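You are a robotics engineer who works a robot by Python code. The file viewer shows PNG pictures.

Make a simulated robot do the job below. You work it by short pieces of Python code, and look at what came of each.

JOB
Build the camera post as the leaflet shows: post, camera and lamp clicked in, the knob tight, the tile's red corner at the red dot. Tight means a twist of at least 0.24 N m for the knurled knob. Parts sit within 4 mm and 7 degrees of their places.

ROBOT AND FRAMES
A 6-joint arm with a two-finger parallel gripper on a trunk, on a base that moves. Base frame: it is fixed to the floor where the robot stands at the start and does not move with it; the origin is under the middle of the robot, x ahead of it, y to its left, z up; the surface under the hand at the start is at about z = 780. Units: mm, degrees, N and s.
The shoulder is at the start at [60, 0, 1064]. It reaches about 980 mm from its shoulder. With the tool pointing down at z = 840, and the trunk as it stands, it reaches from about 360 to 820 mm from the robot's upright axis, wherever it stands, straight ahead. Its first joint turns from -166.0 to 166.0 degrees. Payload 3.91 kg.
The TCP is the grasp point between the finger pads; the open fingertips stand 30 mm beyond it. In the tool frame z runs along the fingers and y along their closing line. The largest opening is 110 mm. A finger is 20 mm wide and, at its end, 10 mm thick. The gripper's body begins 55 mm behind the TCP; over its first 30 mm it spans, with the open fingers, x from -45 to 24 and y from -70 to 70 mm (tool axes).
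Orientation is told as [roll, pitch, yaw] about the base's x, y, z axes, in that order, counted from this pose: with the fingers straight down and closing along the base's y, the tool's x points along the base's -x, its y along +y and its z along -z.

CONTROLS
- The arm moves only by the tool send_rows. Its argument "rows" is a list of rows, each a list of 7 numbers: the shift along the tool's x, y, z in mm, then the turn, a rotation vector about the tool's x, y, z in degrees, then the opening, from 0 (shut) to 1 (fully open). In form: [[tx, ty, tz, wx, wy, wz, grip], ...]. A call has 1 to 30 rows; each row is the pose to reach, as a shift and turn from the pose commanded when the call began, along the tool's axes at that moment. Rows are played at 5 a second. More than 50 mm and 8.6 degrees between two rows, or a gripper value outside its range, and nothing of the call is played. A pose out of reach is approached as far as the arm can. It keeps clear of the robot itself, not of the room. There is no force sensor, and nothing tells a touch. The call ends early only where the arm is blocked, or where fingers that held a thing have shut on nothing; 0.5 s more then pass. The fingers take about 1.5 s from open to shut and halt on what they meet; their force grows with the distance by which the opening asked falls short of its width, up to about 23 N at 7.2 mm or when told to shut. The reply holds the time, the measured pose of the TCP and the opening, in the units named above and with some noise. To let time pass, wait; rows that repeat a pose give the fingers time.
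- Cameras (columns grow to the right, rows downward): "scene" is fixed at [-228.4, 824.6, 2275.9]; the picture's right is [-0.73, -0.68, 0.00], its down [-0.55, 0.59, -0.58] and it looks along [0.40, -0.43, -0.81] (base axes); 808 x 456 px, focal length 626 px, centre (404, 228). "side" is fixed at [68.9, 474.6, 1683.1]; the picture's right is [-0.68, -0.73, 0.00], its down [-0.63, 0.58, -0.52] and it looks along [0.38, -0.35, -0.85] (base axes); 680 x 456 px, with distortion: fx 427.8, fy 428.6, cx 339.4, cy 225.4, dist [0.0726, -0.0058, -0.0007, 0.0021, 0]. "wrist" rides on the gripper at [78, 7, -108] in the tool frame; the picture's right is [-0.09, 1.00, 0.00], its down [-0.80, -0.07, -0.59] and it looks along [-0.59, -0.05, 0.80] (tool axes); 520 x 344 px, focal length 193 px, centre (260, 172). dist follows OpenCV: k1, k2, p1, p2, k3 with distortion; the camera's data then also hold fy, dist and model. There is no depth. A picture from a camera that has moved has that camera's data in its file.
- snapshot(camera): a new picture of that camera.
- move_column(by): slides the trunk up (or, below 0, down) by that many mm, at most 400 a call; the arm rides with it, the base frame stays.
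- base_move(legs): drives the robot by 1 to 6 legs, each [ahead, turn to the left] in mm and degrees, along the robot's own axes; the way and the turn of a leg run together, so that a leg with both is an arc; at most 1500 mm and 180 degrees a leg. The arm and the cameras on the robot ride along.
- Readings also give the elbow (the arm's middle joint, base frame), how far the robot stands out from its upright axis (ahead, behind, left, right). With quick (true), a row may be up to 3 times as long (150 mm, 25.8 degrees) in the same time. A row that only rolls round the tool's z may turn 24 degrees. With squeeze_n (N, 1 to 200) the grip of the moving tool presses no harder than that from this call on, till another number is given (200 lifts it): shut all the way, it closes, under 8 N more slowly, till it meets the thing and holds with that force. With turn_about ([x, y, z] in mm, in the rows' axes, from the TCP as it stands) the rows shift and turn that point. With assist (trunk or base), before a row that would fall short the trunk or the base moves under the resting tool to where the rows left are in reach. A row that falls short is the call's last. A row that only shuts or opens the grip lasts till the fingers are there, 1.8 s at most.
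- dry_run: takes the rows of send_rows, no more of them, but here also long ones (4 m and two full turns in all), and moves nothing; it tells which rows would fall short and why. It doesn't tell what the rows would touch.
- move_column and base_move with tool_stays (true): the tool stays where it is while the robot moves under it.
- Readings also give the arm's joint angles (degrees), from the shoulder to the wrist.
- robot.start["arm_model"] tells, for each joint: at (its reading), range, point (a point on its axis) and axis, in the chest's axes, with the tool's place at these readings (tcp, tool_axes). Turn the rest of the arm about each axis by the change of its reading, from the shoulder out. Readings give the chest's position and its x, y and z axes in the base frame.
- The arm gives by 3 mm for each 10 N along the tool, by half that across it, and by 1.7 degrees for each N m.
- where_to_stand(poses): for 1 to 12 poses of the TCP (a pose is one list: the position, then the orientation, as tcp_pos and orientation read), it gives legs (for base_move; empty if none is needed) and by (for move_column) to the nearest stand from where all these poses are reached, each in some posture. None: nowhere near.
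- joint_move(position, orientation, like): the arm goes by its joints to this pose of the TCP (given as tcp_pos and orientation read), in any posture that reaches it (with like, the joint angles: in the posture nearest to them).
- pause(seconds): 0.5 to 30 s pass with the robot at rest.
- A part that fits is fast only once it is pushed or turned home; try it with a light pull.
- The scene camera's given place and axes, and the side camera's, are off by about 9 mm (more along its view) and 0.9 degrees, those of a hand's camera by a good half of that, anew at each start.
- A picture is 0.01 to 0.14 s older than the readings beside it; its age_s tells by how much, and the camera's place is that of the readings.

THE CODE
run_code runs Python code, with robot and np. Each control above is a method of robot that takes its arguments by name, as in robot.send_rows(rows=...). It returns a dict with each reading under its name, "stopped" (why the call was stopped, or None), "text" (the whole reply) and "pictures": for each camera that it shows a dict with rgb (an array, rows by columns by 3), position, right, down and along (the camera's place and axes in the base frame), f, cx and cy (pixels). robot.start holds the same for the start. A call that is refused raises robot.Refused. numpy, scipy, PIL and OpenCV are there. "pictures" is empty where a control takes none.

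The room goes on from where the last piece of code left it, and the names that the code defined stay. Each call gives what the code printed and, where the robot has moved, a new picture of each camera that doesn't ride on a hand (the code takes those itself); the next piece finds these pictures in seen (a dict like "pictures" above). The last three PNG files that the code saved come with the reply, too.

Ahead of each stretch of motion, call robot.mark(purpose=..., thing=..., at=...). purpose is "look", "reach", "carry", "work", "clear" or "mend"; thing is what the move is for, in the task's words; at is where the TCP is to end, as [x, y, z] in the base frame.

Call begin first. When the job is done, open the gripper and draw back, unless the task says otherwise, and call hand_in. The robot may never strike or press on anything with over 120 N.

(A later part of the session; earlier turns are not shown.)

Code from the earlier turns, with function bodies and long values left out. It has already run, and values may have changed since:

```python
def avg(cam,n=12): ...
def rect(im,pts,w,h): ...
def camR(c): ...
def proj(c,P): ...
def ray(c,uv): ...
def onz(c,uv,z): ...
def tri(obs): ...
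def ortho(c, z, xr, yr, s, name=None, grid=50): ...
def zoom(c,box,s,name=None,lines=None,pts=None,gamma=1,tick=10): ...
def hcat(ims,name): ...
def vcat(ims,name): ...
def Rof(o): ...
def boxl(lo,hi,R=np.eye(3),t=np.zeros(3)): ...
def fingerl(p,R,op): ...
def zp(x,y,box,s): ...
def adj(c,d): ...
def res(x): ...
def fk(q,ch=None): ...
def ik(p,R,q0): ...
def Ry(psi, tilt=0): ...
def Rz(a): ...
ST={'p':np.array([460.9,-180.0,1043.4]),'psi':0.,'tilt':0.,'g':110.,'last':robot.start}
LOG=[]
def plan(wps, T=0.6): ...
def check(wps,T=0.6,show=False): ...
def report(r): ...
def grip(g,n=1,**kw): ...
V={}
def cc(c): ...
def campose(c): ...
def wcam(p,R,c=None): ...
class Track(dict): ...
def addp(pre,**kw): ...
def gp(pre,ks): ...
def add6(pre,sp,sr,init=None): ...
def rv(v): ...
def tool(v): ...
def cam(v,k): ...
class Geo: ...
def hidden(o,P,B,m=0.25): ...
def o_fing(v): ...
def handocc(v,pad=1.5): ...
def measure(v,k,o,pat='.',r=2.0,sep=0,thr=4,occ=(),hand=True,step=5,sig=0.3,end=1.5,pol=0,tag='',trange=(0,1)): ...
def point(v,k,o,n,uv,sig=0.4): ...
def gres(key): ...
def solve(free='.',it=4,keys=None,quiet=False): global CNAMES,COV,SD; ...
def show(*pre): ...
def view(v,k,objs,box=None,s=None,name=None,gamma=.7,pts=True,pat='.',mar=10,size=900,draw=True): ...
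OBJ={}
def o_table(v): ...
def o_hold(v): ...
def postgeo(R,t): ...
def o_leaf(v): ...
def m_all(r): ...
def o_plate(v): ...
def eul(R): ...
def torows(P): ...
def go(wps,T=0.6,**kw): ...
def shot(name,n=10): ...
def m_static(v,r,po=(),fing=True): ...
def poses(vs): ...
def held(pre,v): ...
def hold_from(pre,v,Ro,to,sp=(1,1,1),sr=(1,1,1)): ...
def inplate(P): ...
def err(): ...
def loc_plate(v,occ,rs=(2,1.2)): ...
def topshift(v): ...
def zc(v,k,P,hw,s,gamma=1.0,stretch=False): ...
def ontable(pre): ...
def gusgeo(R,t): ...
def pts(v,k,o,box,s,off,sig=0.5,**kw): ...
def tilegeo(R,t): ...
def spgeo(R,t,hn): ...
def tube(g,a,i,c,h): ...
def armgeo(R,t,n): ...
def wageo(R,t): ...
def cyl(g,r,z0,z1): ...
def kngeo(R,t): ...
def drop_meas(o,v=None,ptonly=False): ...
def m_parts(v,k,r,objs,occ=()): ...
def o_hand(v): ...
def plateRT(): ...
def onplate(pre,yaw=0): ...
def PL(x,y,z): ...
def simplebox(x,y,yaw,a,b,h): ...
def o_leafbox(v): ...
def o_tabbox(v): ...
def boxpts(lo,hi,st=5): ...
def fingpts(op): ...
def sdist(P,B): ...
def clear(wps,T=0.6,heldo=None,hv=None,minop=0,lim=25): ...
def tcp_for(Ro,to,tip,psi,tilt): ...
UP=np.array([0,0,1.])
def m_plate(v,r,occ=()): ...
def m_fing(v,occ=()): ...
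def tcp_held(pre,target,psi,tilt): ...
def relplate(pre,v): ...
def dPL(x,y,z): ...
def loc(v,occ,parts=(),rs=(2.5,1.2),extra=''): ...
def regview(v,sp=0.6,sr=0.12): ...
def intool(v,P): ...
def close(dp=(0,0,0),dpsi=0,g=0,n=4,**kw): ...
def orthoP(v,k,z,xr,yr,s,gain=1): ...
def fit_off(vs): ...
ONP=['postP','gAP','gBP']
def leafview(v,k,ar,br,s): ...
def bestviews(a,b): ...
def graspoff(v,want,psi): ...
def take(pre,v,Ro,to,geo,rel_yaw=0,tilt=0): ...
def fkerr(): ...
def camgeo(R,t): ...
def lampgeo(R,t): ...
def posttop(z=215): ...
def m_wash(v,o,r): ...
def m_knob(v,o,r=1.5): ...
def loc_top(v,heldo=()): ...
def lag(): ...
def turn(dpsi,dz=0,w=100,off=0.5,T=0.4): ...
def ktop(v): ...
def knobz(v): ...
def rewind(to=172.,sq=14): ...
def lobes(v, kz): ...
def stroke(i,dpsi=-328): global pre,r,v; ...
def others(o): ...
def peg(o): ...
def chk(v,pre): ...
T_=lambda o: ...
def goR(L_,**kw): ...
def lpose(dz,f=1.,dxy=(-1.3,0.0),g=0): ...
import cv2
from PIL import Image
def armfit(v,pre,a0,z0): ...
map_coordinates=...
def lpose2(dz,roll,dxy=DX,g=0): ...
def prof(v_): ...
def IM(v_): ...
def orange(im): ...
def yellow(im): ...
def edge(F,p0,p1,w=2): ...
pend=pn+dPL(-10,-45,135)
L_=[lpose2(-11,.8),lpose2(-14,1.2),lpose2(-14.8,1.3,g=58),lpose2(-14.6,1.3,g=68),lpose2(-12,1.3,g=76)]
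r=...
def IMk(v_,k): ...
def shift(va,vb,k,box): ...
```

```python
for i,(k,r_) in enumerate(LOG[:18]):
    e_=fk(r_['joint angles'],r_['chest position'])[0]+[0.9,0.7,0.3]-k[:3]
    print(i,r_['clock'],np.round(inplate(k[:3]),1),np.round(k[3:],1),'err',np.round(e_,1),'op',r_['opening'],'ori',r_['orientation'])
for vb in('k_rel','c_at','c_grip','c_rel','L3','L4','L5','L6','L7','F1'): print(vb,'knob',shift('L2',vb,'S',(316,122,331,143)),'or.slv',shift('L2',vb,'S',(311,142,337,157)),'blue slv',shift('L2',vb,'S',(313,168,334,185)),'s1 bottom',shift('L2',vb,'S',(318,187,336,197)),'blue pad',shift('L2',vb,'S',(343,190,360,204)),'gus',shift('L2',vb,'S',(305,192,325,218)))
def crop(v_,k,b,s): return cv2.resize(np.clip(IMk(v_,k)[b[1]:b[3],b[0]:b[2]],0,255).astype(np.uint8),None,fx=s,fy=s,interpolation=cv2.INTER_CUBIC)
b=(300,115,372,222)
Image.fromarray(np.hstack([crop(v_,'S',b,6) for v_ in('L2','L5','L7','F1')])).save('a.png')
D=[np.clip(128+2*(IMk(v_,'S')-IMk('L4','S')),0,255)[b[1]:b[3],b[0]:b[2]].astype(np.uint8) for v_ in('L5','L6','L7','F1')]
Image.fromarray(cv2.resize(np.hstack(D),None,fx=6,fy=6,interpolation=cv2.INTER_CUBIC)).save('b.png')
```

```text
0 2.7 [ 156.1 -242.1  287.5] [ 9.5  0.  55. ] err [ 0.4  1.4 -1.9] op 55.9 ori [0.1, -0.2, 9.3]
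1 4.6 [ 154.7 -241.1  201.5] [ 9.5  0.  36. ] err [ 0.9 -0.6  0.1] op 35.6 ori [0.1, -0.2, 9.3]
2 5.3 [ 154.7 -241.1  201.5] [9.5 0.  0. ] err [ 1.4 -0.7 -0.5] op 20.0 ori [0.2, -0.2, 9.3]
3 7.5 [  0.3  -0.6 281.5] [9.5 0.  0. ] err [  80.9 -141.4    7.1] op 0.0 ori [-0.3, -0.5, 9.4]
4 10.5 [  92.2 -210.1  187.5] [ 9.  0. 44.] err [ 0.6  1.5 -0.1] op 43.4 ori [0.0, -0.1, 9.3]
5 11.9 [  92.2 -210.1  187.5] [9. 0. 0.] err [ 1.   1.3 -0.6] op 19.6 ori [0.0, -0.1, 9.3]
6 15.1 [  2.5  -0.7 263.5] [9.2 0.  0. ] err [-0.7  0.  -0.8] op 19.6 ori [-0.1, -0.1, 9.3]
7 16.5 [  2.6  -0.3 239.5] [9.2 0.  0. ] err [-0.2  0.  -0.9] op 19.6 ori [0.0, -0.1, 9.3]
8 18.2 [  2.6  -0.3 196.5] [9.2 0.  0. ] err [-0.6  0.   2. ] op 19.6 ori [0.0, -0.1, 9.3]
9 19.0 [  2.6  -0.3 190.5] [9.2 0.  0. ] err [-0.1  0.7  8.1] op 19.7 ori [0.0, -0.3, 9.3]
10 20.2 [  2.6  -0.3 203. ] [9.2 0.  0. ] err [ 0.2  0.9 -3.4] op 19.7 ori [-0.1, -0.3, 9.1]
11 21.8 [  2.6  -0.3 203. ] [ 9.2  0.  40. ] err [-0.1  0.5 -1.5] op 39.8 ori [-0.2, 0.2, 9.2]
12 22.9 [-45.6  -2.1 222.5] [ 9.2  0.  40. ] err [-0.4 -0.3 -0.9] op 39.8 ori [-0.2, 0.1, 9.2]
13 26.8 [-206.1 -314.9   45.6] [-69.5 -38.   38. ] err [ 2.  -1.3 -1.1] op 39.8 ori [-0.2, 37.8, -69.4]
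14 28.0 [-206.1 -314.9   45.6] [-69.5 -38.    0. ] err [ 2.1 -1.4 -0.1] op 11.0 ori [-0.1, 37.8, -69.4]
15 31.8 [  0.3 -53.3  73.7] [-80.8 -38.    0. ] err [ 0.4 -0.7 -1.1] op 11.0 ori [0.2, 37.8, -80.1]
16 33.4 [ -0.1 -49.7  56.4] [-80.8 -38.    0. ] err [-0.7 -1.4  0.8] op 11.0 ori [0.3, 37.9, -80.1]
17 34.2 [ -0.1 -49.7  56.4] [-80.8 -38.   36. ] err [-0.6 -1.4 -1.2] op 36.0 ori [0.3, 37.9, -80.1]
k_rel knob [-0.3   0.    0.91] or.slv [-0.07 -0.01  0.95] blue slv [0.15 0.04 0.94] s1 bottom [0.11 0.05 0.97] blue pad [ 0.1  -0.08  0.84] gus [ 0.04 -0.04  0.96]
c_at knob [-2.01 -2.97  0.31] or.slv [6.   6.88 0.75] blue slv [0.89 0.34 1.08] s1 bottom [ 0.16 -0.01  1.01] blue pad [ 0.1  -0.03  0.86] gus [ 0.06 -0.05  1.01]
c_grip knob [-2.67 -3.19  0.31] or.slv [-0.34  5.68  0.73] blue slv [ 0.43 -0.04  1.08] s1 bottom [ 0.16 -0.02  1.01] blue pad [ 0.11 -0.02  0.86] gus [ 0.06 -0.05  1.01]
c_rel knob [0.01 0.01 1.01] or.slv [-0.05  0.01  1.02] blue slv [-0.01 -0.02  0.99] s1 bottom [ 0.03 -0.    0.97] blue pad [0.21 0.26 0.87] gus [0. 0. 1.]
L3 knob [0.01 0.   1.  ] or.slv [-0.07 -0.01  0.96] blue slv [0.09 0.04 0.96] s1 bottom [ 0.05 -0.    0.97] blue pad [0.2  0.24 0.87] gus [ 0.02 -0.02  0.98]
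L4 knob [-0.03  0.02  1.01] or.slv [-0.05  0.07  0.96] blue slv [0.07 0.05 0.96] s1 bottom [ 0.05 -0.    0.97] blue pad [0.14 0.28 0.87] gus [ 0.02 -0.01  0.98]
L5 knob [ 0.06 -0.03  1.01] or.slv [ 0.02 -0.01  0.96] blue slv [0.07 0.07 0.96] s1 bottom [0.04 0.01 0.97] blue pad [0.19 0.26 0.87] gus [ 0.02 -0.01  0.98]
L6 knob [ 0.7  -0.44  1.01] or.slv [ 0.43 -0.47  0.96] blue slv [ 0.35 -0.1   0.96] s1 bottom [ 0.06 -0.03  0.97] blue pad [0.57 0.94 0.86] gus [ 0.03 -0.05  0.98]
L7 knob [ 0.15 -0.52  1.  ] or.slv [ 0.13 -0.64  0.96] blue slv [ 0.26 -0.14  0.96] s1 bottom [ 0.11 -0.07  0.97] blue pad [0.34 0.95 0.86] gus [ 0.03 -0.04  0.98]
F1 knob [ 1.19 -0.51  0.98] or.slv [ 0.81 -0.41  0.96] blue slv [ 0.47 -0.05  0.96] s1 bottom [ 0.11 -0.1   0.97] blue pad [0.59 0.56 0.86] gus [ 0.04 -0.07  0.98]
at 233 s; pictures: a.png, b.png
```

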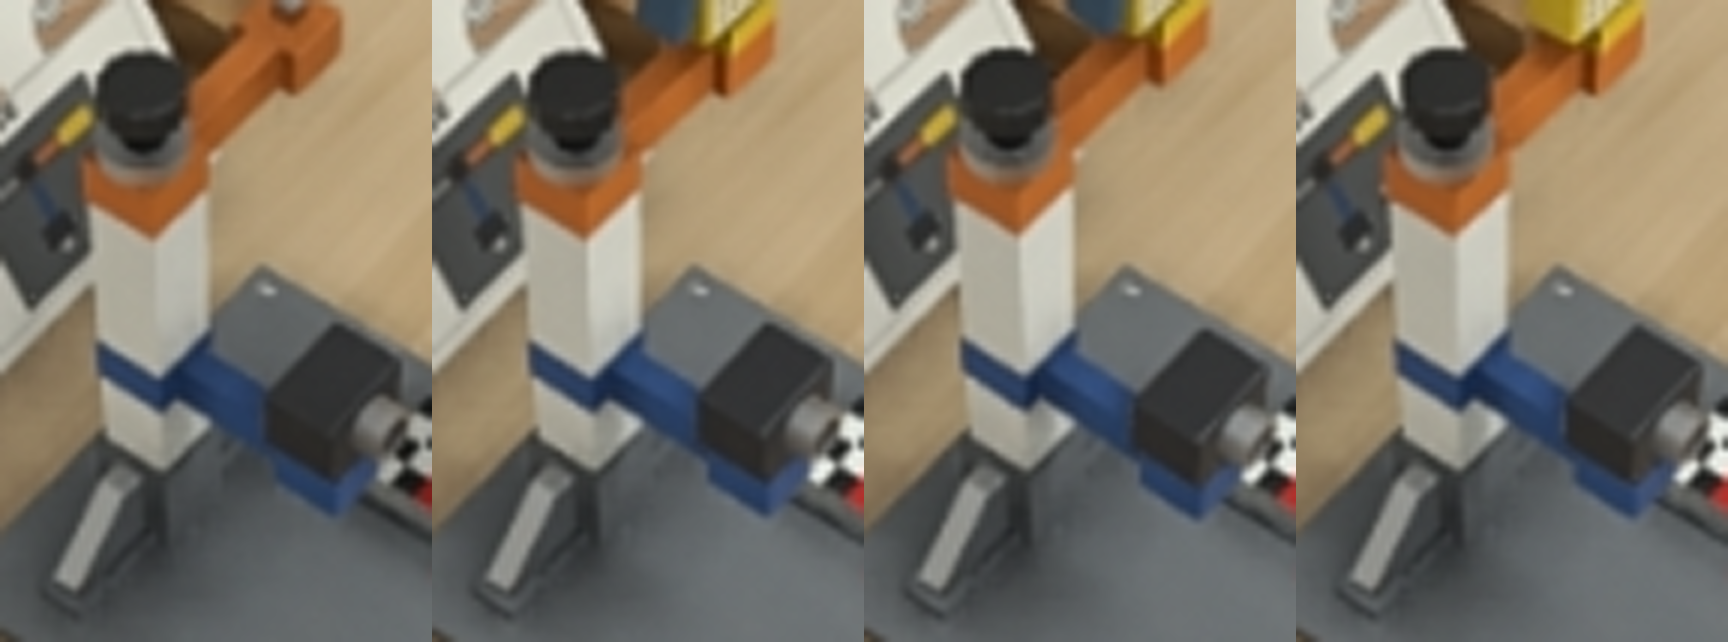

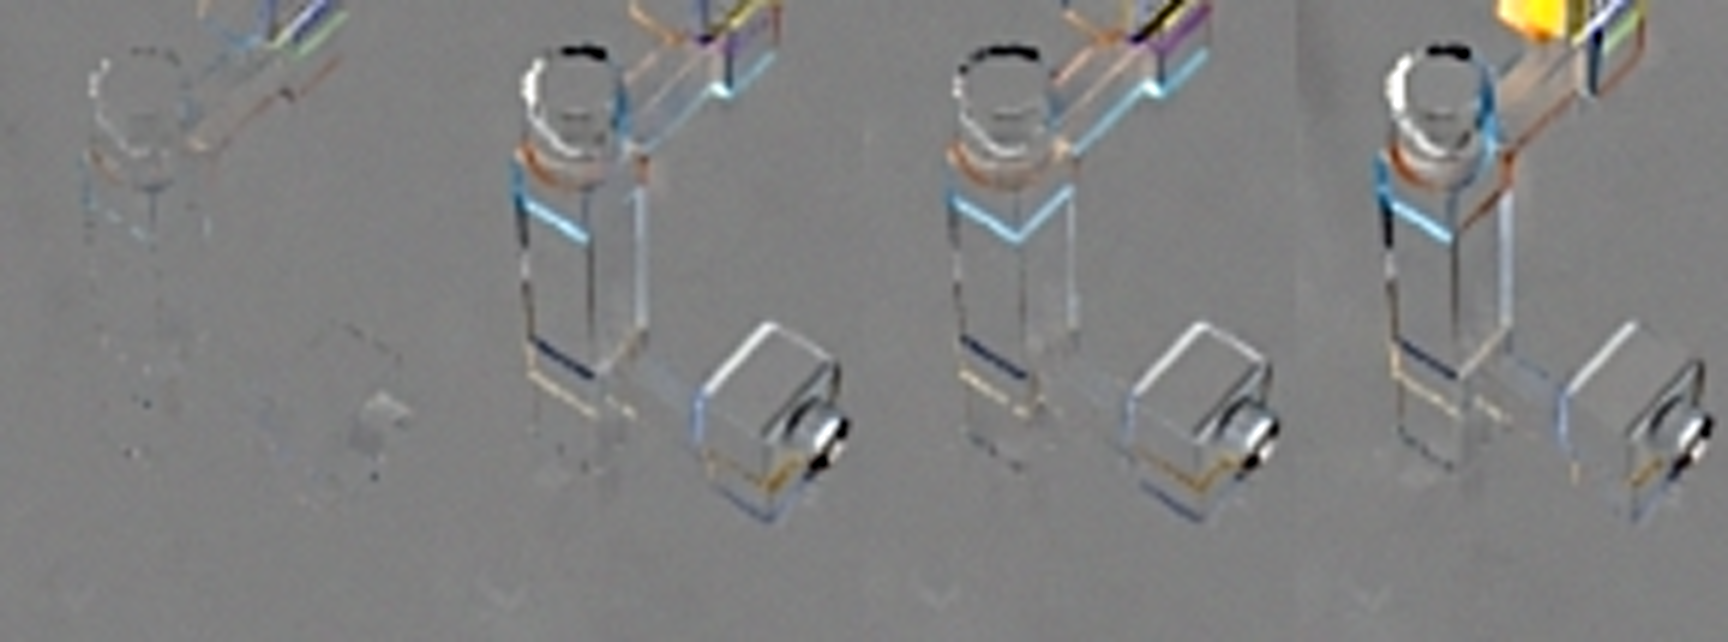

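```python
addp('kF',x=(-1,2),y=(-2,2),z=(235.5,1),a=(0.5,0),b=(-.2,0),c=(0,0)); OBJ['kF']=lambda vv:kngeo(*onplate('kF',0))
for r_ in(2,1.2): m_knob('F1','kF',r_); solve(r'kF\.',it=2,quiet=True)
show('kF')
X_=PL(0.17,0,255); J=np.array([(proj(cam('F1','S'),(X_+dPL(*e_))[None])-proj(cam('F1','S'),X_[None])).ravel() for e_ in np.eye(3)]).T
for dz in(0,.5,1,1.5): print(dz,np.linalg.solve(J[:,:2],np.array([1.19,-.51])-J[:,2]*dz))
print(ST['p'],ST['psi'],ST['tilt'],ST['g'],ST['Rc'])
pK=PL(-1.3,-2.0,276)
P=clear([dict(p=pK+UP*48,psi=-120,tilt=0,g=52,v=150),dict(p=pK,v=70)],lim=40)
print(robot.dry_run(rows=torows(P))['text'])
print(lobes('k_t7_1',234.5),lobes('k_g7',234.5))
```

```text
kF x=-1.88(0.24) y=-1.21(0.50) z=235.31(0.89) a=0.50(0.00) b=-0.20(0.00) c=0.00(0.00)
0 [-1.08 -2.58]
0.5 [-1.4  -2.21]
1 [-1.71 -1.85]
1.5 [-2.02 -1.48]
[ 553.22  -58.25 1186.81] -170.63505751199747 -10.0 76.0 None
13 rows; q min [ -8.47   8.61   0.    97.6    0.01  56.74 128.46] max [  7.51  17.93   0.   105.33   3.68  64.74 160.58] end [ -8.47  17.93   0.   105.33   0.01  56.74 128.46] max step [2.62 1.17 0.   1.14 0.96 1.91 5.37]
{'fing-lP': (26.6, 9), 'fing-kP': (10.3, 11), 'fing-postP': (22.5, 13), 'fing-wP': (14.5, 13), 'fing-oQ': (20.3, 13)}
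every row is in reach
(25.5, 0.3) (0.4, 0.4)
at 233 s; pictures: scene, side
```

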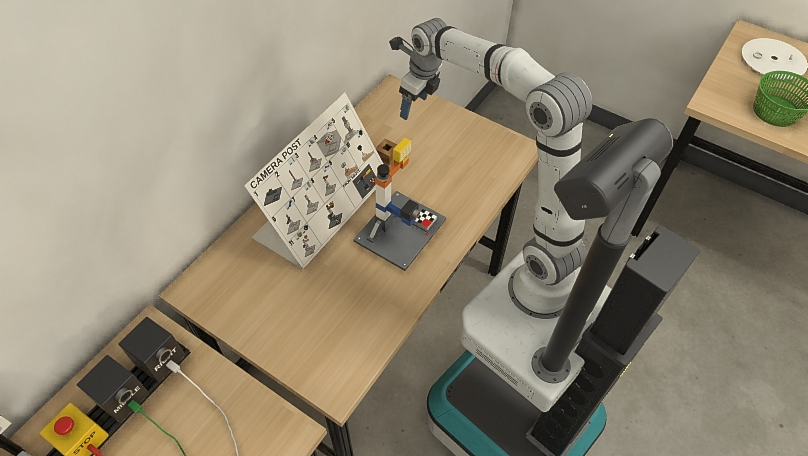

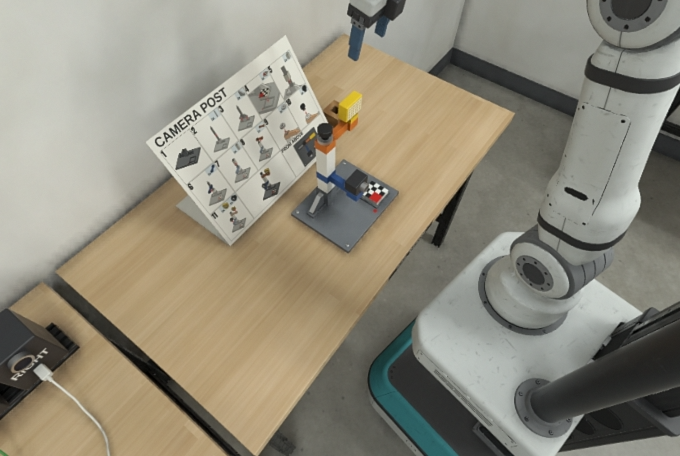

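```python
pK=PL(-1.9,-2.1,274.5); KPS=-129.4
P=clear([dict(p=pK+UP*48,psi=KPS,tilt=0,g=50,v=150),dict(p=pK,v=70)],lim=40)
robot.mark(purpose='mend',thing='post',at=[float(x) for x in pK])
r=go(P)
d=shot('M1'); loc('M1',ONP,['tP','gAP','gBP'],rs=(3,2,1.2))
def kfit(v,x=0,y=0,z=235,sxy=2,sz=1):
    pre='k'+v; addp(pre,x=(x,sxy),y=(y,sxy),z=(z,sz),a=(0,0),b=(0,0),c=(0,0)); OBJ[pre]=lambda vv:kngeo(*onplate(pre,0))
    for r_ in(3,2,1.2): m_knob(v,pre,r_); solve(pre+r'\.',it=2,quiet=True)
    show(pre); p_,R_=tool(v); print('tcp in plate',inplate(p_),'knob in tool',R_.T@(onplate(pre,0)[1]-p_)); return pre
k_=kfit('M1',-1.7,-1.8,235.4)
view('M1','W',[k_,'plate','tP'],[0,0,520,344],2,'a.png')
view('M1','W',[k_],[200,100,320,190],7,'b.png')
```

```text
12 rows; q min [ -8.45   8.62   0.    97.65   0.01  56.49 137.84] max [  7.42  17.95   0.   105.56   3.4   64.55 160.72] end [ -8.45  17.95   0.   105.56   0.01  56.49 137.84] max step [3.05 1.39 0.   1.12 0.94 1.89 4.53]
{'fing-lP': (21.1, 12), 'fing-kP': (9.3, 10), 'fing-postP': (21.3, 12), 'fing-wP': (12.7, 12), 'fing-oQ': (18.6, 12)}
t 236.1 cmd [ 543.09   71.12 1054.96] -129.4 0.0 | err [-0.79 -1.22 -1.56] rot [-0.31  0.25 -0.2 ] | fk err [-1.19 -1.11 -1.37] | open 51.2 stopped None | q [-8.4, 18.1, 0.0, 105.8, -0.2, 56.5, 138.1] chest [0.2, -0.5, 1065.0]
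M1 cam-derived err [-0.27 -0.51 -1.3 ] [-0.31  0.27 -0.25]
M1           fit-cmd [-0.07  0.06 -1.1 ] [-0.26  0.24 -0.2 ] cam [-0.23 -0.71 -1.73] [-0.39  0.18 -0.3 ] fk [-1.19 -1.11 -1.37] [-0.23  0.37 -0.19]
kM1 x=-2.32(0.32) y=-2.52(0.26) z=235.65(0.60) a=0.00(0.00) b=0.00(0.00) c=0.00(0.00)
tcp in plate [ -1.96  -2.03 273.4 ] knob in tool [-0.36  0.15 37.75]
M1 W box [0, 0, 520, 344] s 2
M1 W box [200, 100, 320, 190] s 7
at 236 s; pictures: scene, side, a.png, b.png
```

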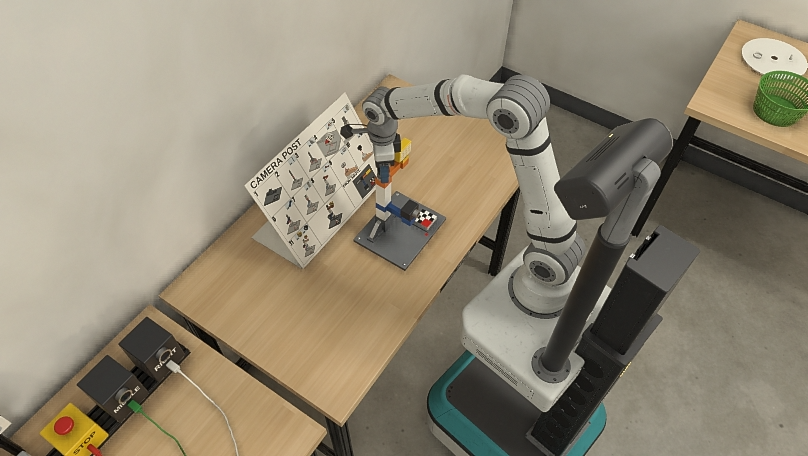

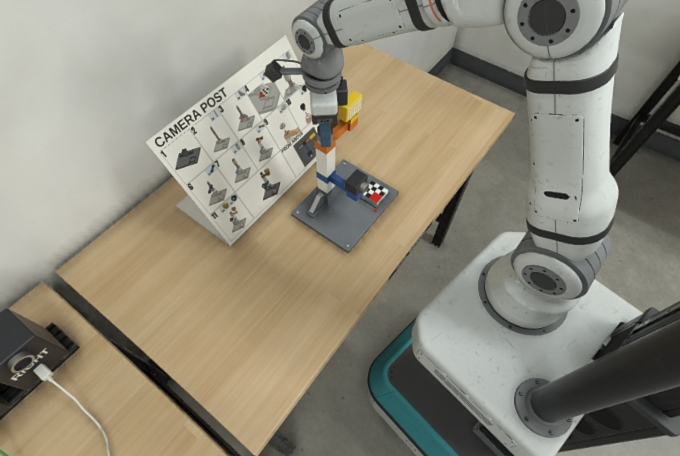

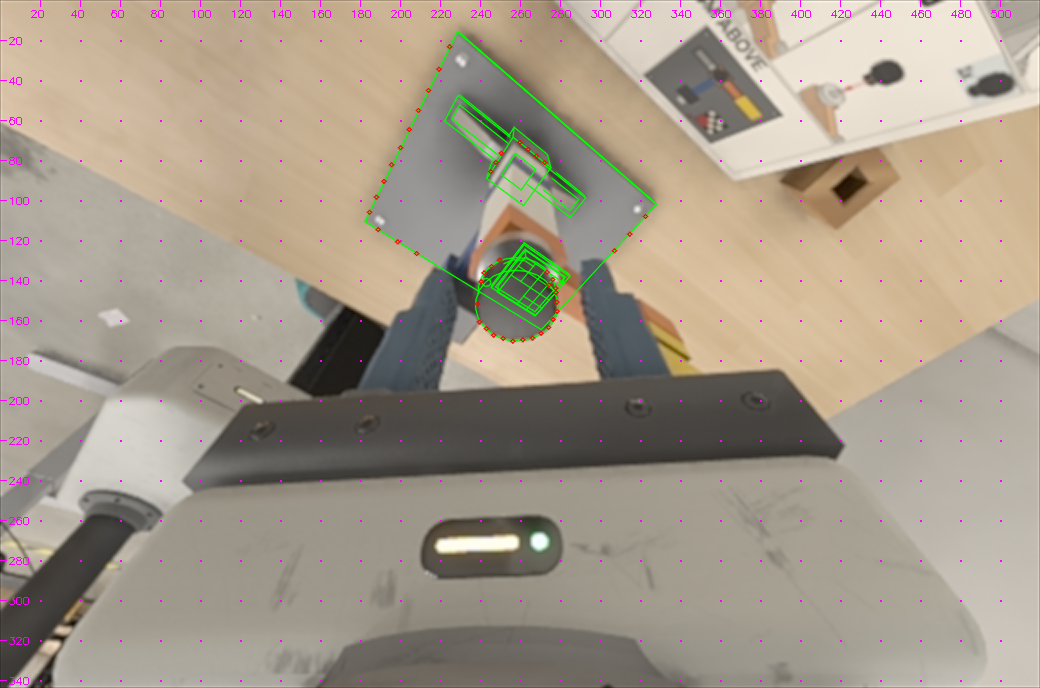

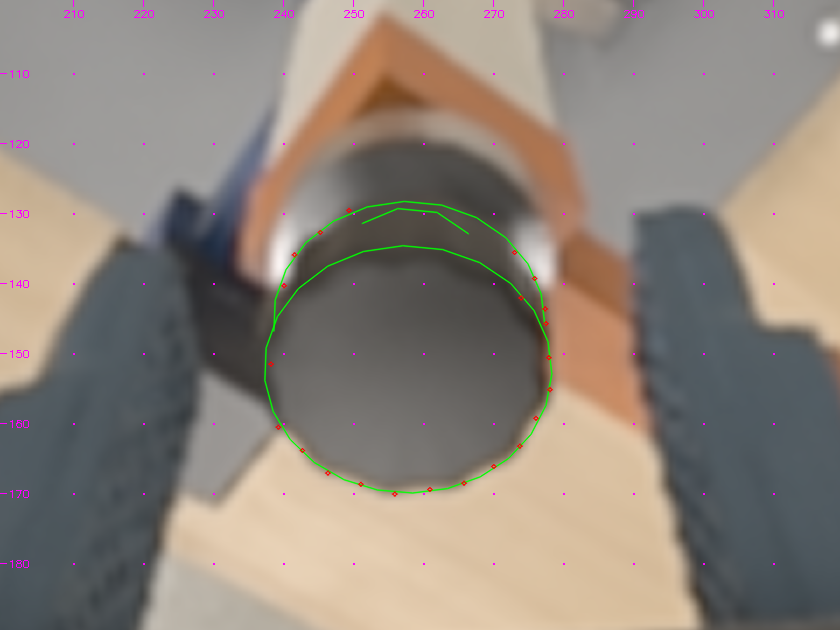

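```python
r=grip(0,n=1); e0=fkerr(); d=shot('M2')
robot.mark(purpose='mend',thing='post',at=[float(x) for x in PL(0.1,0.2,284.5)])
def zrows(zs,xy): return np.array([np.r_[PL(x_[0],x_[1],z),ST['psi'],0,0] for z,x_ in zip(zs,xy)])
r=go(zrows([276.5,279],[(-1.9,-2.1),(-1.6,-1.8)])); e1=fkerr(); print(e0,e1)
if e1[2]>-2.2:
    r=go(zrows([281.5,283.5,284.5],[(-.8,-.9),(-.1,0),(0.1,0.2)])); print(fkerr())
d=shot('M3'); loc('M3',ONP,['gAP','gBP'],rs=(3,2,1.2)); k_=kfit('M3',0,0,inplate(tool('M3')[0])[2]-37.7)
view('M3','W',[k_],[200,60,320,190],7,'a.png')
b=(295,80,385,222)
Image.fromarray(np.hstack([crop(v_,'S',b,6) for v_ in('M1','M3')])).save('b.png')
```

```text
t 237.7 cmd [ 543.09   71.12 1054.96] -129.4 0.0 | err [-0.49 -1.22 -1.76] rot [-0.25  0.33 -0.1 ] | fk err [-0.88 -0.9  -0.52] | open 30.6 stopped None | q [-8.4, 18.0, 0.0, 105.8, -0.2, 56.5, 138.1] chest [0.5, -0.3, 1065.0]
M2 cam-derived err [ 0.03 -0.38 -0.57] [-0.3   0.24 -0.24]
t 238.6 cmd [ 543.33   71.46 1059.46] -129.4 0.0 | err [-0.53 -0.76 -2.36] rot [-0.1   0.35 -0.1 ] | fk err [-0.11 -0.98 -1.3 ] | open 30.6 stopped None | q [-8.4, 17.9, 0.0, 105.3, -0.1, 57.1, 138.0] chest [0.4, -0.5, 1065.0]
[ 0.02 -0.2  -0.22] [ 0.79 -0.28 -1.  ]
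t 239.5 cmd [ 544.69   73.71 1064.96] -129.4 0.0 | err [ 0.21 -0.51 -1.86] rot [-0.26  0.47 -0.2 ] | fk err [ 0.6  -0.58 -0.15] | open 30.6 stopped None | q [-8.7, 17.8, 0.0, 104.3, -0.2, 58.3, 138.3] chest [0.6, -0.4, 1065.0]
[1.5  0.12 0.15]
M3 cam-derived err [ 1.15  0.13 -0.2 ] [-0.3   0.38 -0.2 ]
M3           fit-cmd [ 1.14 -0.2  -0.9 ] [-0.31  0.4  -0.17] cam [ 0.48  0.15 -1.06] [-0.37  0.38 -0.31] fk [ 0.6  -0.58 -0.15] [-0.24  0.37 -0.1 ]
kM3 x=0.55(0.61) y=-0.51(0.43) z=246.34(0.88) a=0.00(0.00) b=0.00(0.00) c=0.00(0.00)
tcp in plate [  1.19  -0.18 283.6 ] knob in tool [-0.38 -0.1  37.26]
M3 W box [200, 60, 320, 190] s 7
at 240 s; pictures: scene, side, a.png, b.png
```

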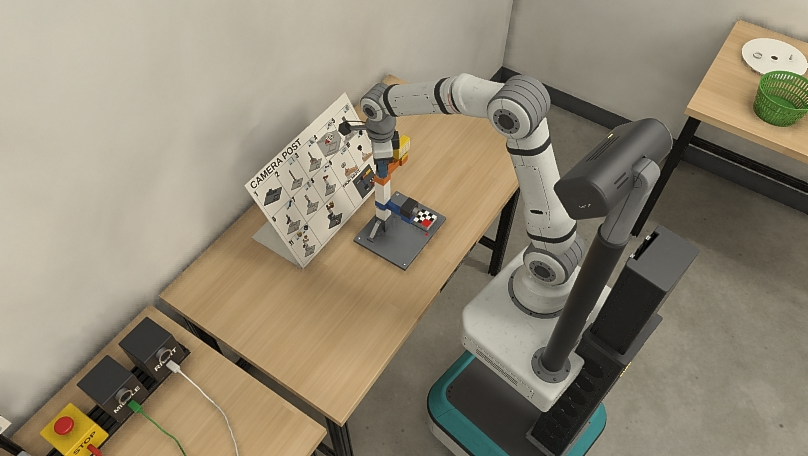

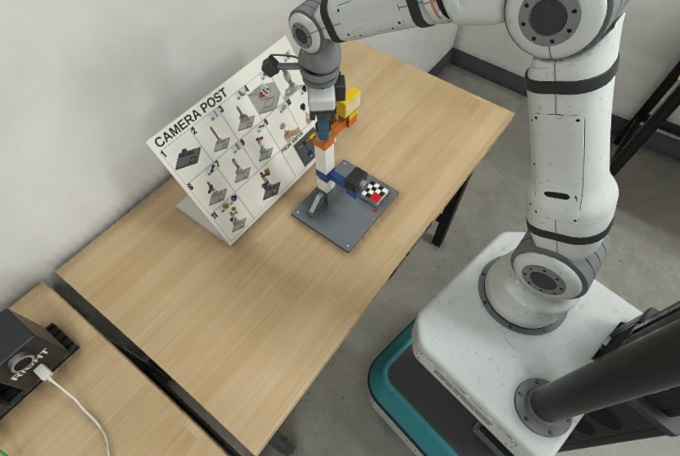

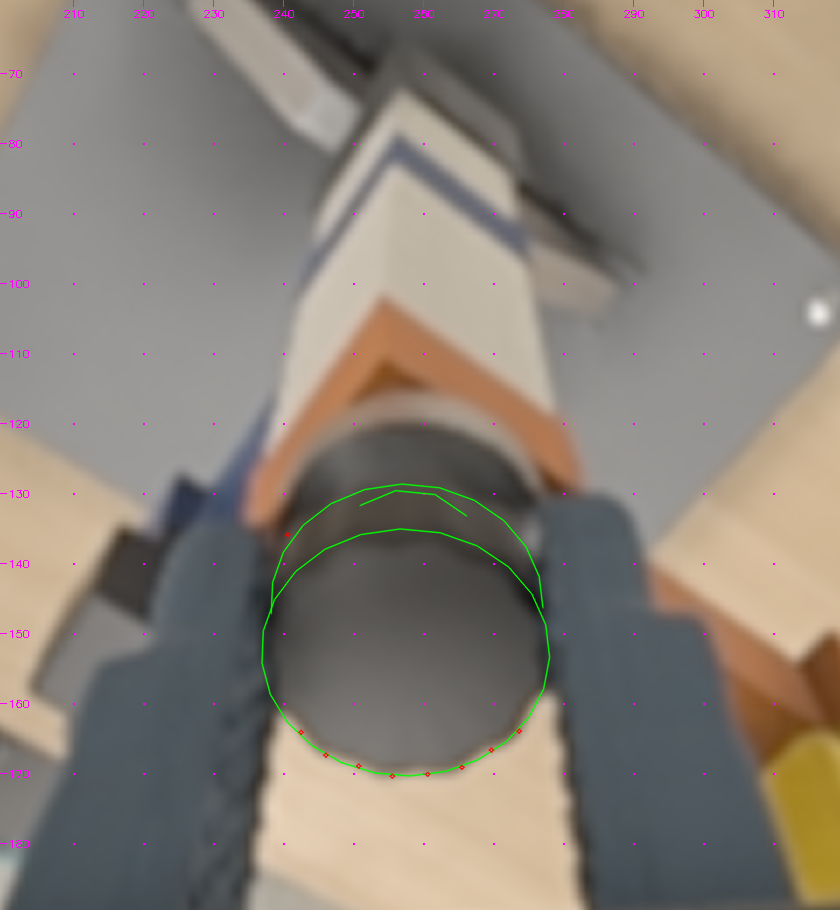

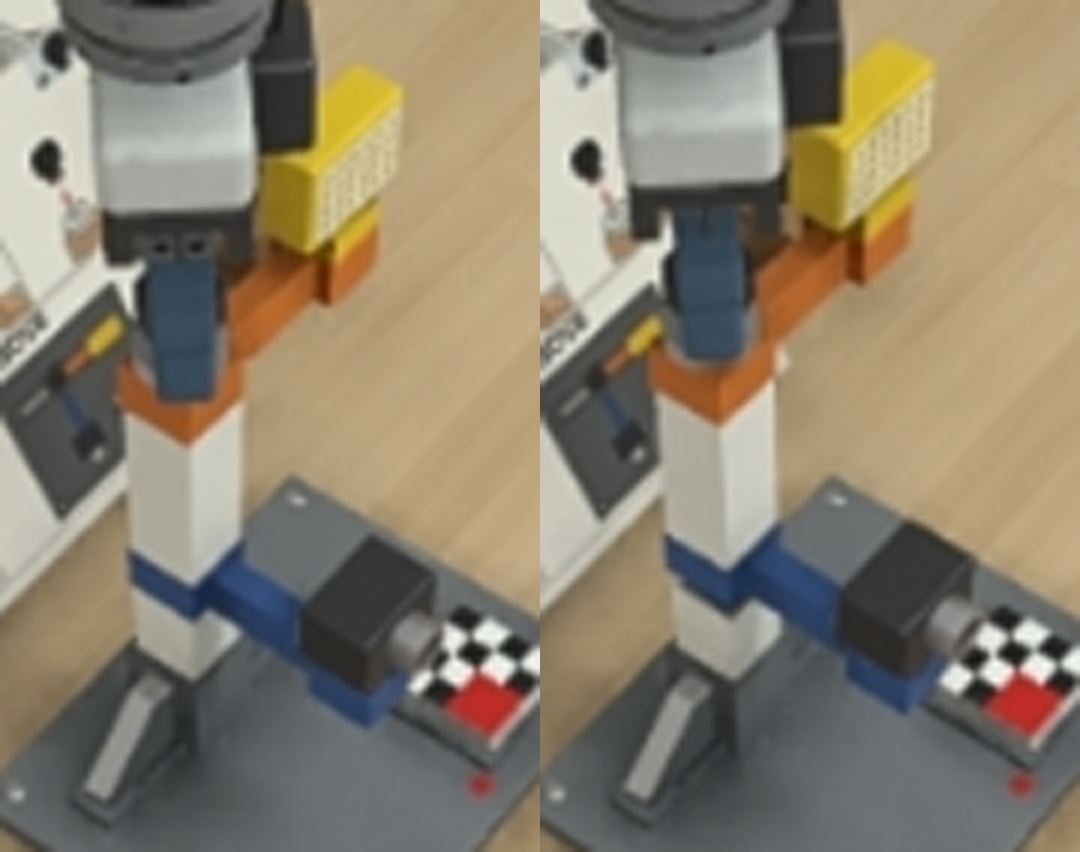

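```python
XY=(-0.1,0.4)
robot.mark(purpose='mend',thing='post',at=[float(x) for x in PL(*XY,272.5)])
zs=[282,278.5,275,271.5,268.5,265.5,263.5]
r=go(zrows(zs,[XY]*len(zs))); print(fkerr())
d=shot('M4'); loc('M4',ONP,['gAP','gBP'],rs=(3,2,1.2)); k_=kfit('M4',0,0,inplate(tool('M4')[0])[2]-37.5)
view('M4','W',[k_],[200,60,320,190],7,'a.png')
Image.fromarray(np.hstack([crop(v_,'S',b,6) for v_ in('L4','M1','M4')])).save('b.png')
for vb in('L5','F1','M1','M3','M4'): print(vb,'or.slv',shift('L4',vb,'S',(311,148,337,157)),'blue slv',shift('L4',vb,'S',(313,168,334,185)),'blue pad',shift('L4',vb,'S',(343,190,360,204)),'or.pad',shift('L4',vb,'S',(345,122,360,134)))
```

```text
t 241.1 cmd [ 544.46   73.88 1043.96] -129.4 0.0 | err [0.14 0.22 7.84] rot [-0.08  0.06 -0.1 ] | fk err [-0.44  0.06  7.82] | open 30.6 stopped None | q [-8.7, 18.5, 0.0, 105.5, -0.2, 56.1, 138.4] chest [-0.6, 0.4, 1064.9]
[0.46 0.76 8.12]
M4 cam-derived err [0.15 0.41 8.4 ] [-0.26  0.02 -0.2 ]
M4           fit-cmd [0.17 0.04 8.6 ] [-0.24  0.06 -0.14] cam [-0.41 -0.85  8.91] [-0.33 -0.03 -0.2 ] fk [-0.44  0.06  7.82] [-0.19  0.07 -0.19]
kM4 x=-0.20(0.60) y=0.14(0.42) z=235.06(0.88) a=0.00(0.00) b=0.00(0.00) c=0.00(0.00)
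tcp in plate [  0.07   0.42 272.1 ] knob in tool [-0.24 -0.04 37.04]
M4 W box [200, 60, 320, 190] s 7
L5 or.slv [ 0.06 -0.06  1.  ] blue slv [0.   0.02 1.  ] blue pad [ 0.04 -0.03  1.  ] or.pad [0.01 0.32 1.  ]
F1 or.slv [ 0.84 -0.5   1.  ] blue slv [ 0.39 -0.11  1.  ] blue pad [0.43 0.29 0.99] or.pad [0.79 0.01 0.99]
M1 or.slv [ 0.83 -0.47  1.01] blue slv [ 0.39 -0.12  1.  ] blue pad [0.42 0.28 0.99] or.pad [0.81 0.01 1.  ]
M3 or.slv [-0.48 -3.81  0.99] blue slv [-0.4  -2.74  1.  ] blue pad [ 0.1  -2.12  1.01] or.pad [-0.46 -3.41  1.03]
M4 or.slv [-0.08 -0.04  1.  ] blue slv [-0.08  0.05  1.  ] blue pad [ 0.09 -0.05  1.  ] or.pad [-0.22 -0.13  1.01]
at 241 s; pictures: scene, side, a.png, b.png
```

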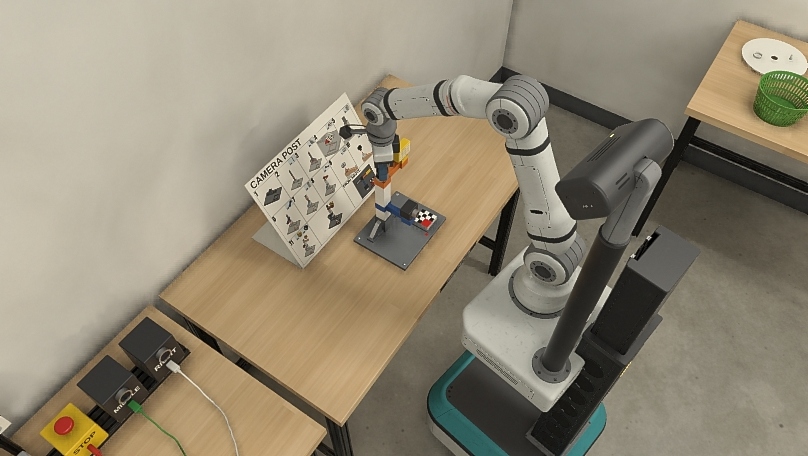

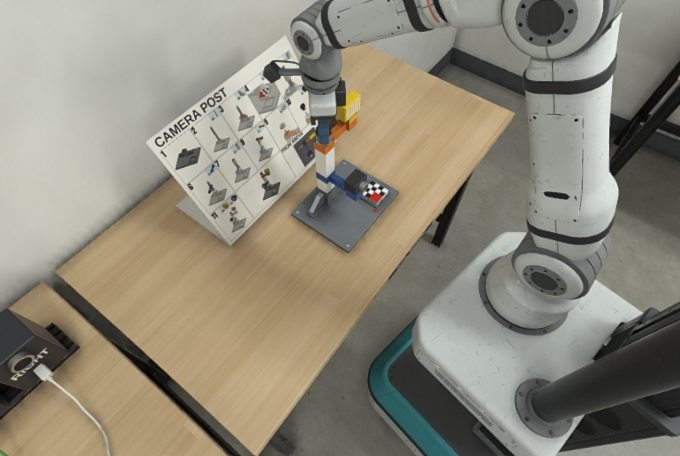

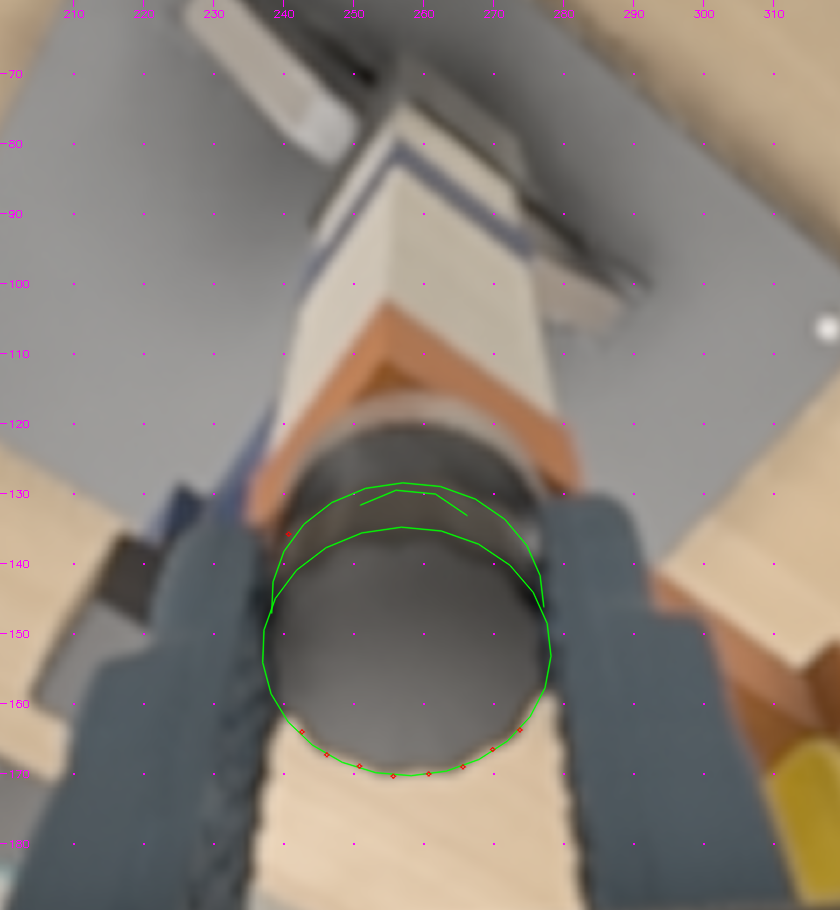

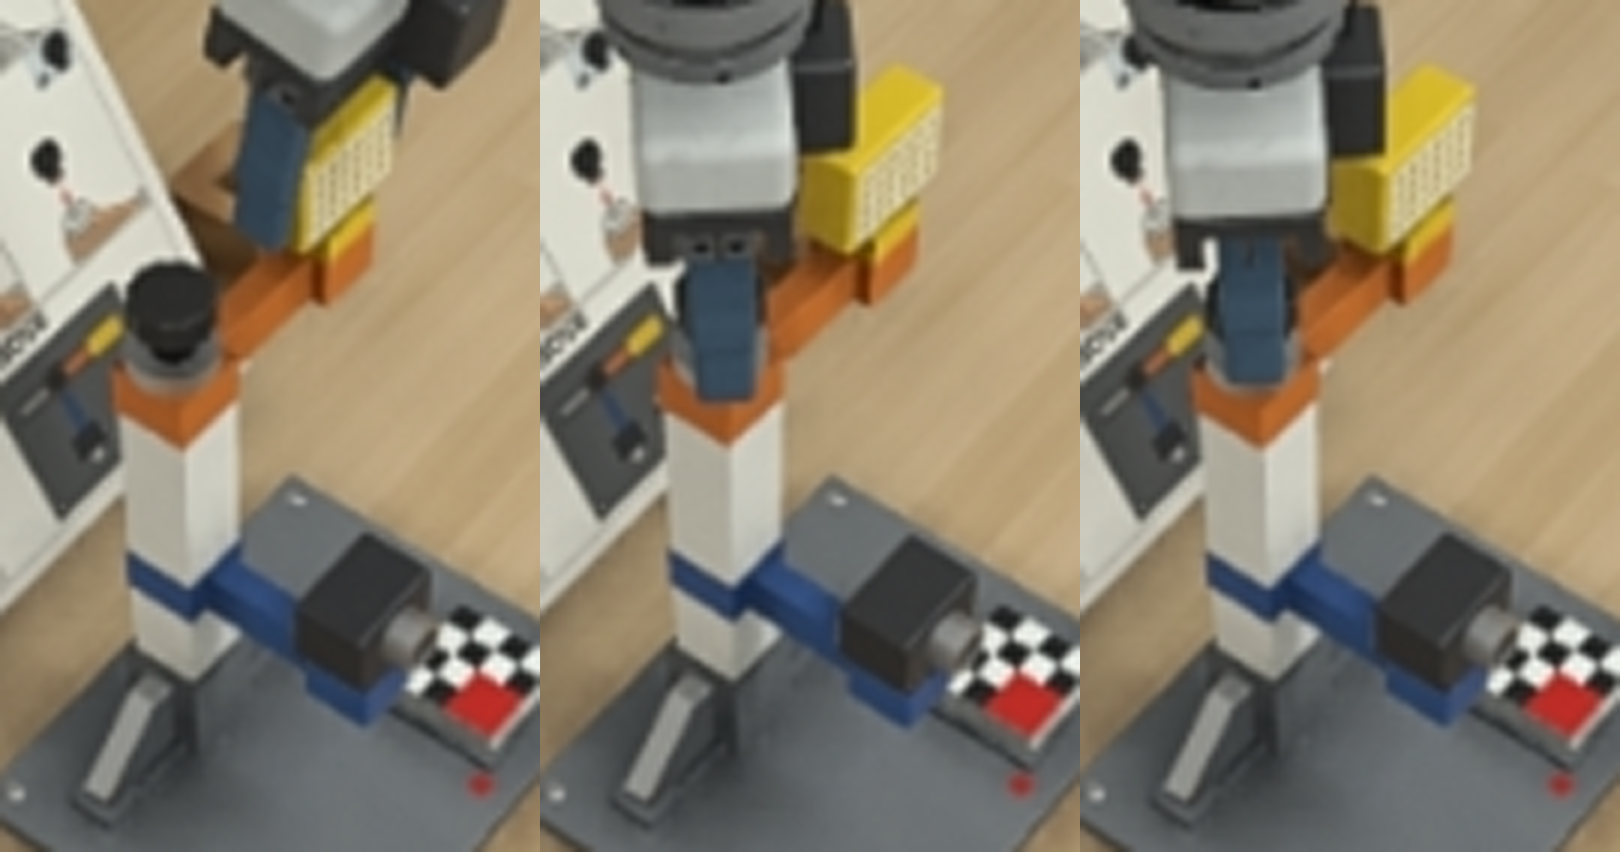

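```python
robot.mark(purpose='mend',thing='post',at=[float(x) for x in PL(*XY,275.5)])
zs=[266.5,270.5,273.5,275.5]
r=go(zrows(zs,[XY]*len(zs))); print(fkerr())
d=shot('M5'); loc('M5',ONP,['gAP','gBP'],rs=(3,2,1.2)); k_=kfit('M5',0,0,inplate(tool('M5')[0])[2]-37.5)
view('M5','W',[k_],[200,60,320,190],7,'a.png')
for vb in('M4','M5'): print(vb,'or.slv',shift('L4',vb,'S',(311,148,337,157)),'blue slv',shift('L4',vb,'S',(313,168,334,185)),'blue pad',shift('L4',vb,'S',(343,190,360,204)),'or.pad',shift('L4',vb,'S',(345,122,360,134)))
print(lag(),[lobes(v_,234.8) for v_ in('M4','M5')])
```

```text
t 242.1 cmd [ 544.46   73.88 1055.96] -129.4 0.0 | err [ 0.14  0.32 -4.16] rot [-0.45  0.24  0.  ] | fk err [-0.53 -0.14 -3.08] | open 30.6 stopped None | q [-8.8, 18.2, 0.0, 105.6, -0.4, 56.4, 138.5] chest [1.0, 0.2, 1064.0]
[ 0.37  0.56 -2.78]
M5 cam-derived err [ 0.02  0.21 -3.13] [-0.47  0.11 -0.17]
M5           fit-cmd [ 0.05  0.01 -3.42] [-0.4   0.15 -0.13] cam [-0.68 -0.95 -4.05] [-0.57  0.08 -0.27] fk [-0.53 -0.14 -3.08] [-0.37  0.15 -0.08]
kM5 x=-0.39(0.61) y=0.08(0.43) z=235.06(0.88) a=0.00(0.00) b=0.00(0.00) c=0.00(0.00)
tcp in plate [ -0.05   0.41 272.08] knob in tool [-0.21 -0.06 37.02]
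M5 W box [200, 60, 320, 190] s 7
M4 or.slv [-0.08 -0.04  1.  ] blue slv [-0.08  0.05  1.  ] blue pad [ 0.09 -0.05  1.  ] or.pad [-0.22 -0.13  1.01]
M5 or.slv [-0.07 -0.04  1.  ] blue slv [-0.08  0.05  1.  ] blue pad [ 0.11 -0.06  1.  ] or.pad [-0.23 -0.14  1.01]
(np.float64(0.0), np.float64(-0.08)) [(16.8, 0.4), (16.7, 0.37)]
at 242 s; pictures: scene, side, a.png
```

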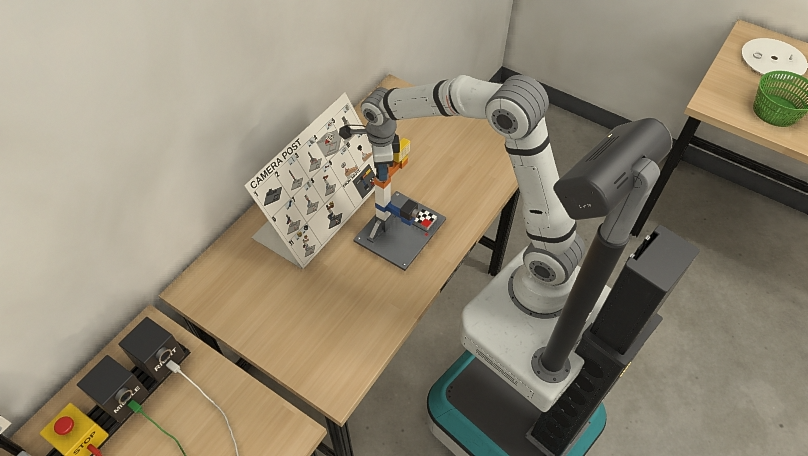

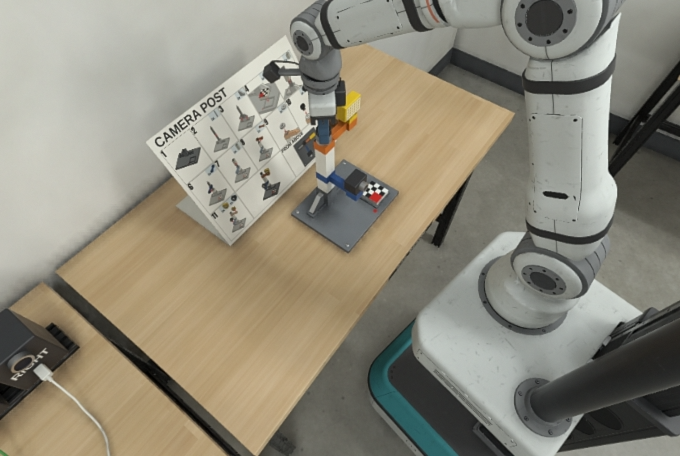

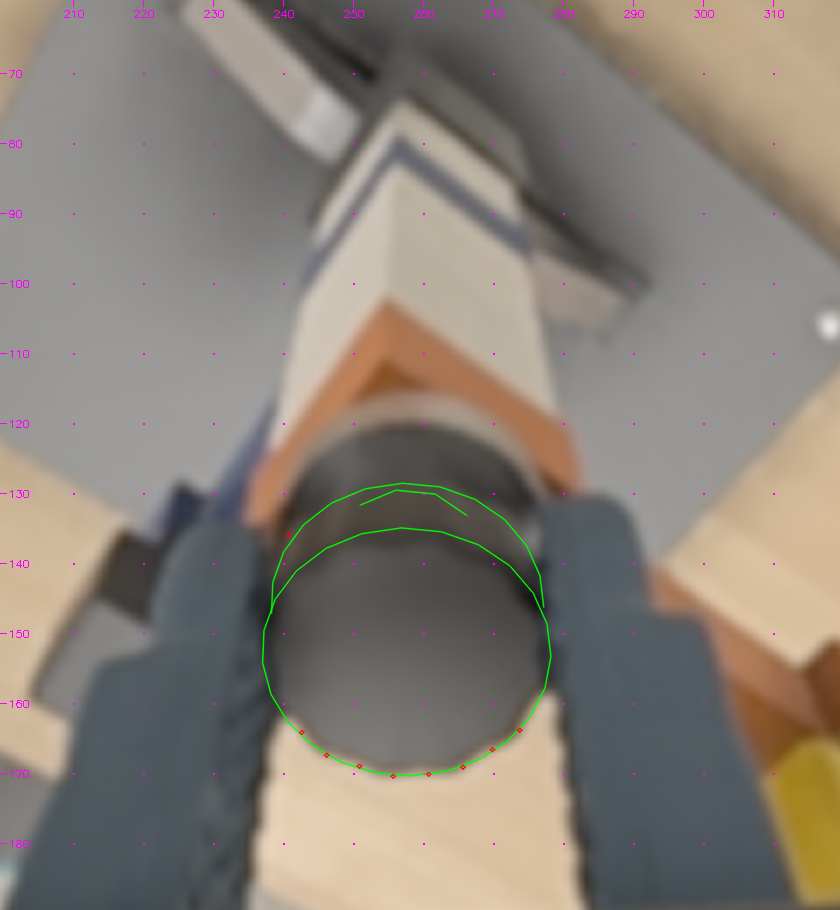

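```python
robot.mark(purpose='mend',thing='knob',at=[float(x) for x in PL(*XY,272.2)])
def yawof(v): R_=tool(v)[1]; return np.degrees(np.arctan2(-R_[0,1],R_[1,1]))
def yaw0(v): R_=V[v]['R0']; return np.degrees(np.arctan2(-R_[0,1],R_[1,1]))
P=np.array([np.r_[PL(*XY,z),KPS+dp,0,0] for z,dp in((273.3,-1),(272.2,-4),(272.2,-8),(272.2,-12),(272.2,-14))])
r=go(P); print(lag(),fkerr())
d=shot('M6'); loc('M6',ONP,['gAP','gBP'],rs=(3,2,1.2)); k_=kfit('M6',0,0,inplate(tool('M6')[0])[2]-37.5)
print([(lobes(v_,234.8),round(yawof(v_),2),round(yaw0(v_),2)) for v_ in('M4','M5','M6')],ST['psi'])
for vb in('M5','M6'): print(vb,'or.slv',shift('L4',vb,'S',(311,148,337,157)),'blue slv',shift('L4',vb,'S',(313,168,334,185)),'blue pad',shift('L4',vb,'S',(343,190,360,204)),'or.pad',shift('L4',vb,'S',(345,122,360,134)))
view('M6','W',[k_],[200,60,320,190],7,'a.png')
```

```text
t 243.4 cmd [ 544.46   73.88 1052.66] -143.4 0.0 | err [ 0.24  0.22 -0.46] rot [-0.02 -0.14  0.9 ] | fk err [-0.53 -0.53  0.22] | open 30.7 stopped None | q [-8.6, 18.1, 0.0, 105.8, 0.0, 56.0, 151.1] chest [0.8, 0.3, 1064.3]
(np.float64(0.9), np.float64(0.9)) [0.37 0.17 0.52]
M6 cam-derived err [ 0.18 -0.18  0.87] [-0.11 -0.1   0.81]
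M6           fit-cmd [0.47 0.1  0.27] [-0.1  -0.07  1.06] cam [-0.16 -1.37  1.66] [-0.22 -0.1   0.73] fk [-0.53 -0.53  0.22] [ 0.01 -0.1   0.9 ]
kM6 x=0.16(0.53) y=0.03(0.39) z=235.58(0.82) a=0.00(0.00) b=0.00(0.00) c=0.00(0.00)
tcp in plate [  0.38   0.42 272.47] knob in tool [-0.37  0.16 36.89]
[((16.8, 0.4), np.float64(-129.54), np.float64(-129.6)), ((16.7, 0.37), np.float64(-129.53), np.float64(-129.57)), ((3.6, 0.44), np.float64(-142.34), np.float64(-142.59))] -143.4
M5 or.slv [-0.07 -0.04  1.  ] blue slv [-0.08  0.05  1.  ] blue pad [ 0.11 -0.06  1.  ] or.pad [-0.23 -0.14  1.01]
M6 or.slv [ 0.01 -0.04  1.  ] blue slv [-0.08  0.06  1.  ] blue pad [ 0.1  -0.01  1.  ] or.pad [-0.1  -0.11  1.  ]
M6 W box [200, 60, 320, 190] s 7
at 243 s; pictures: scene, side, a.png
```

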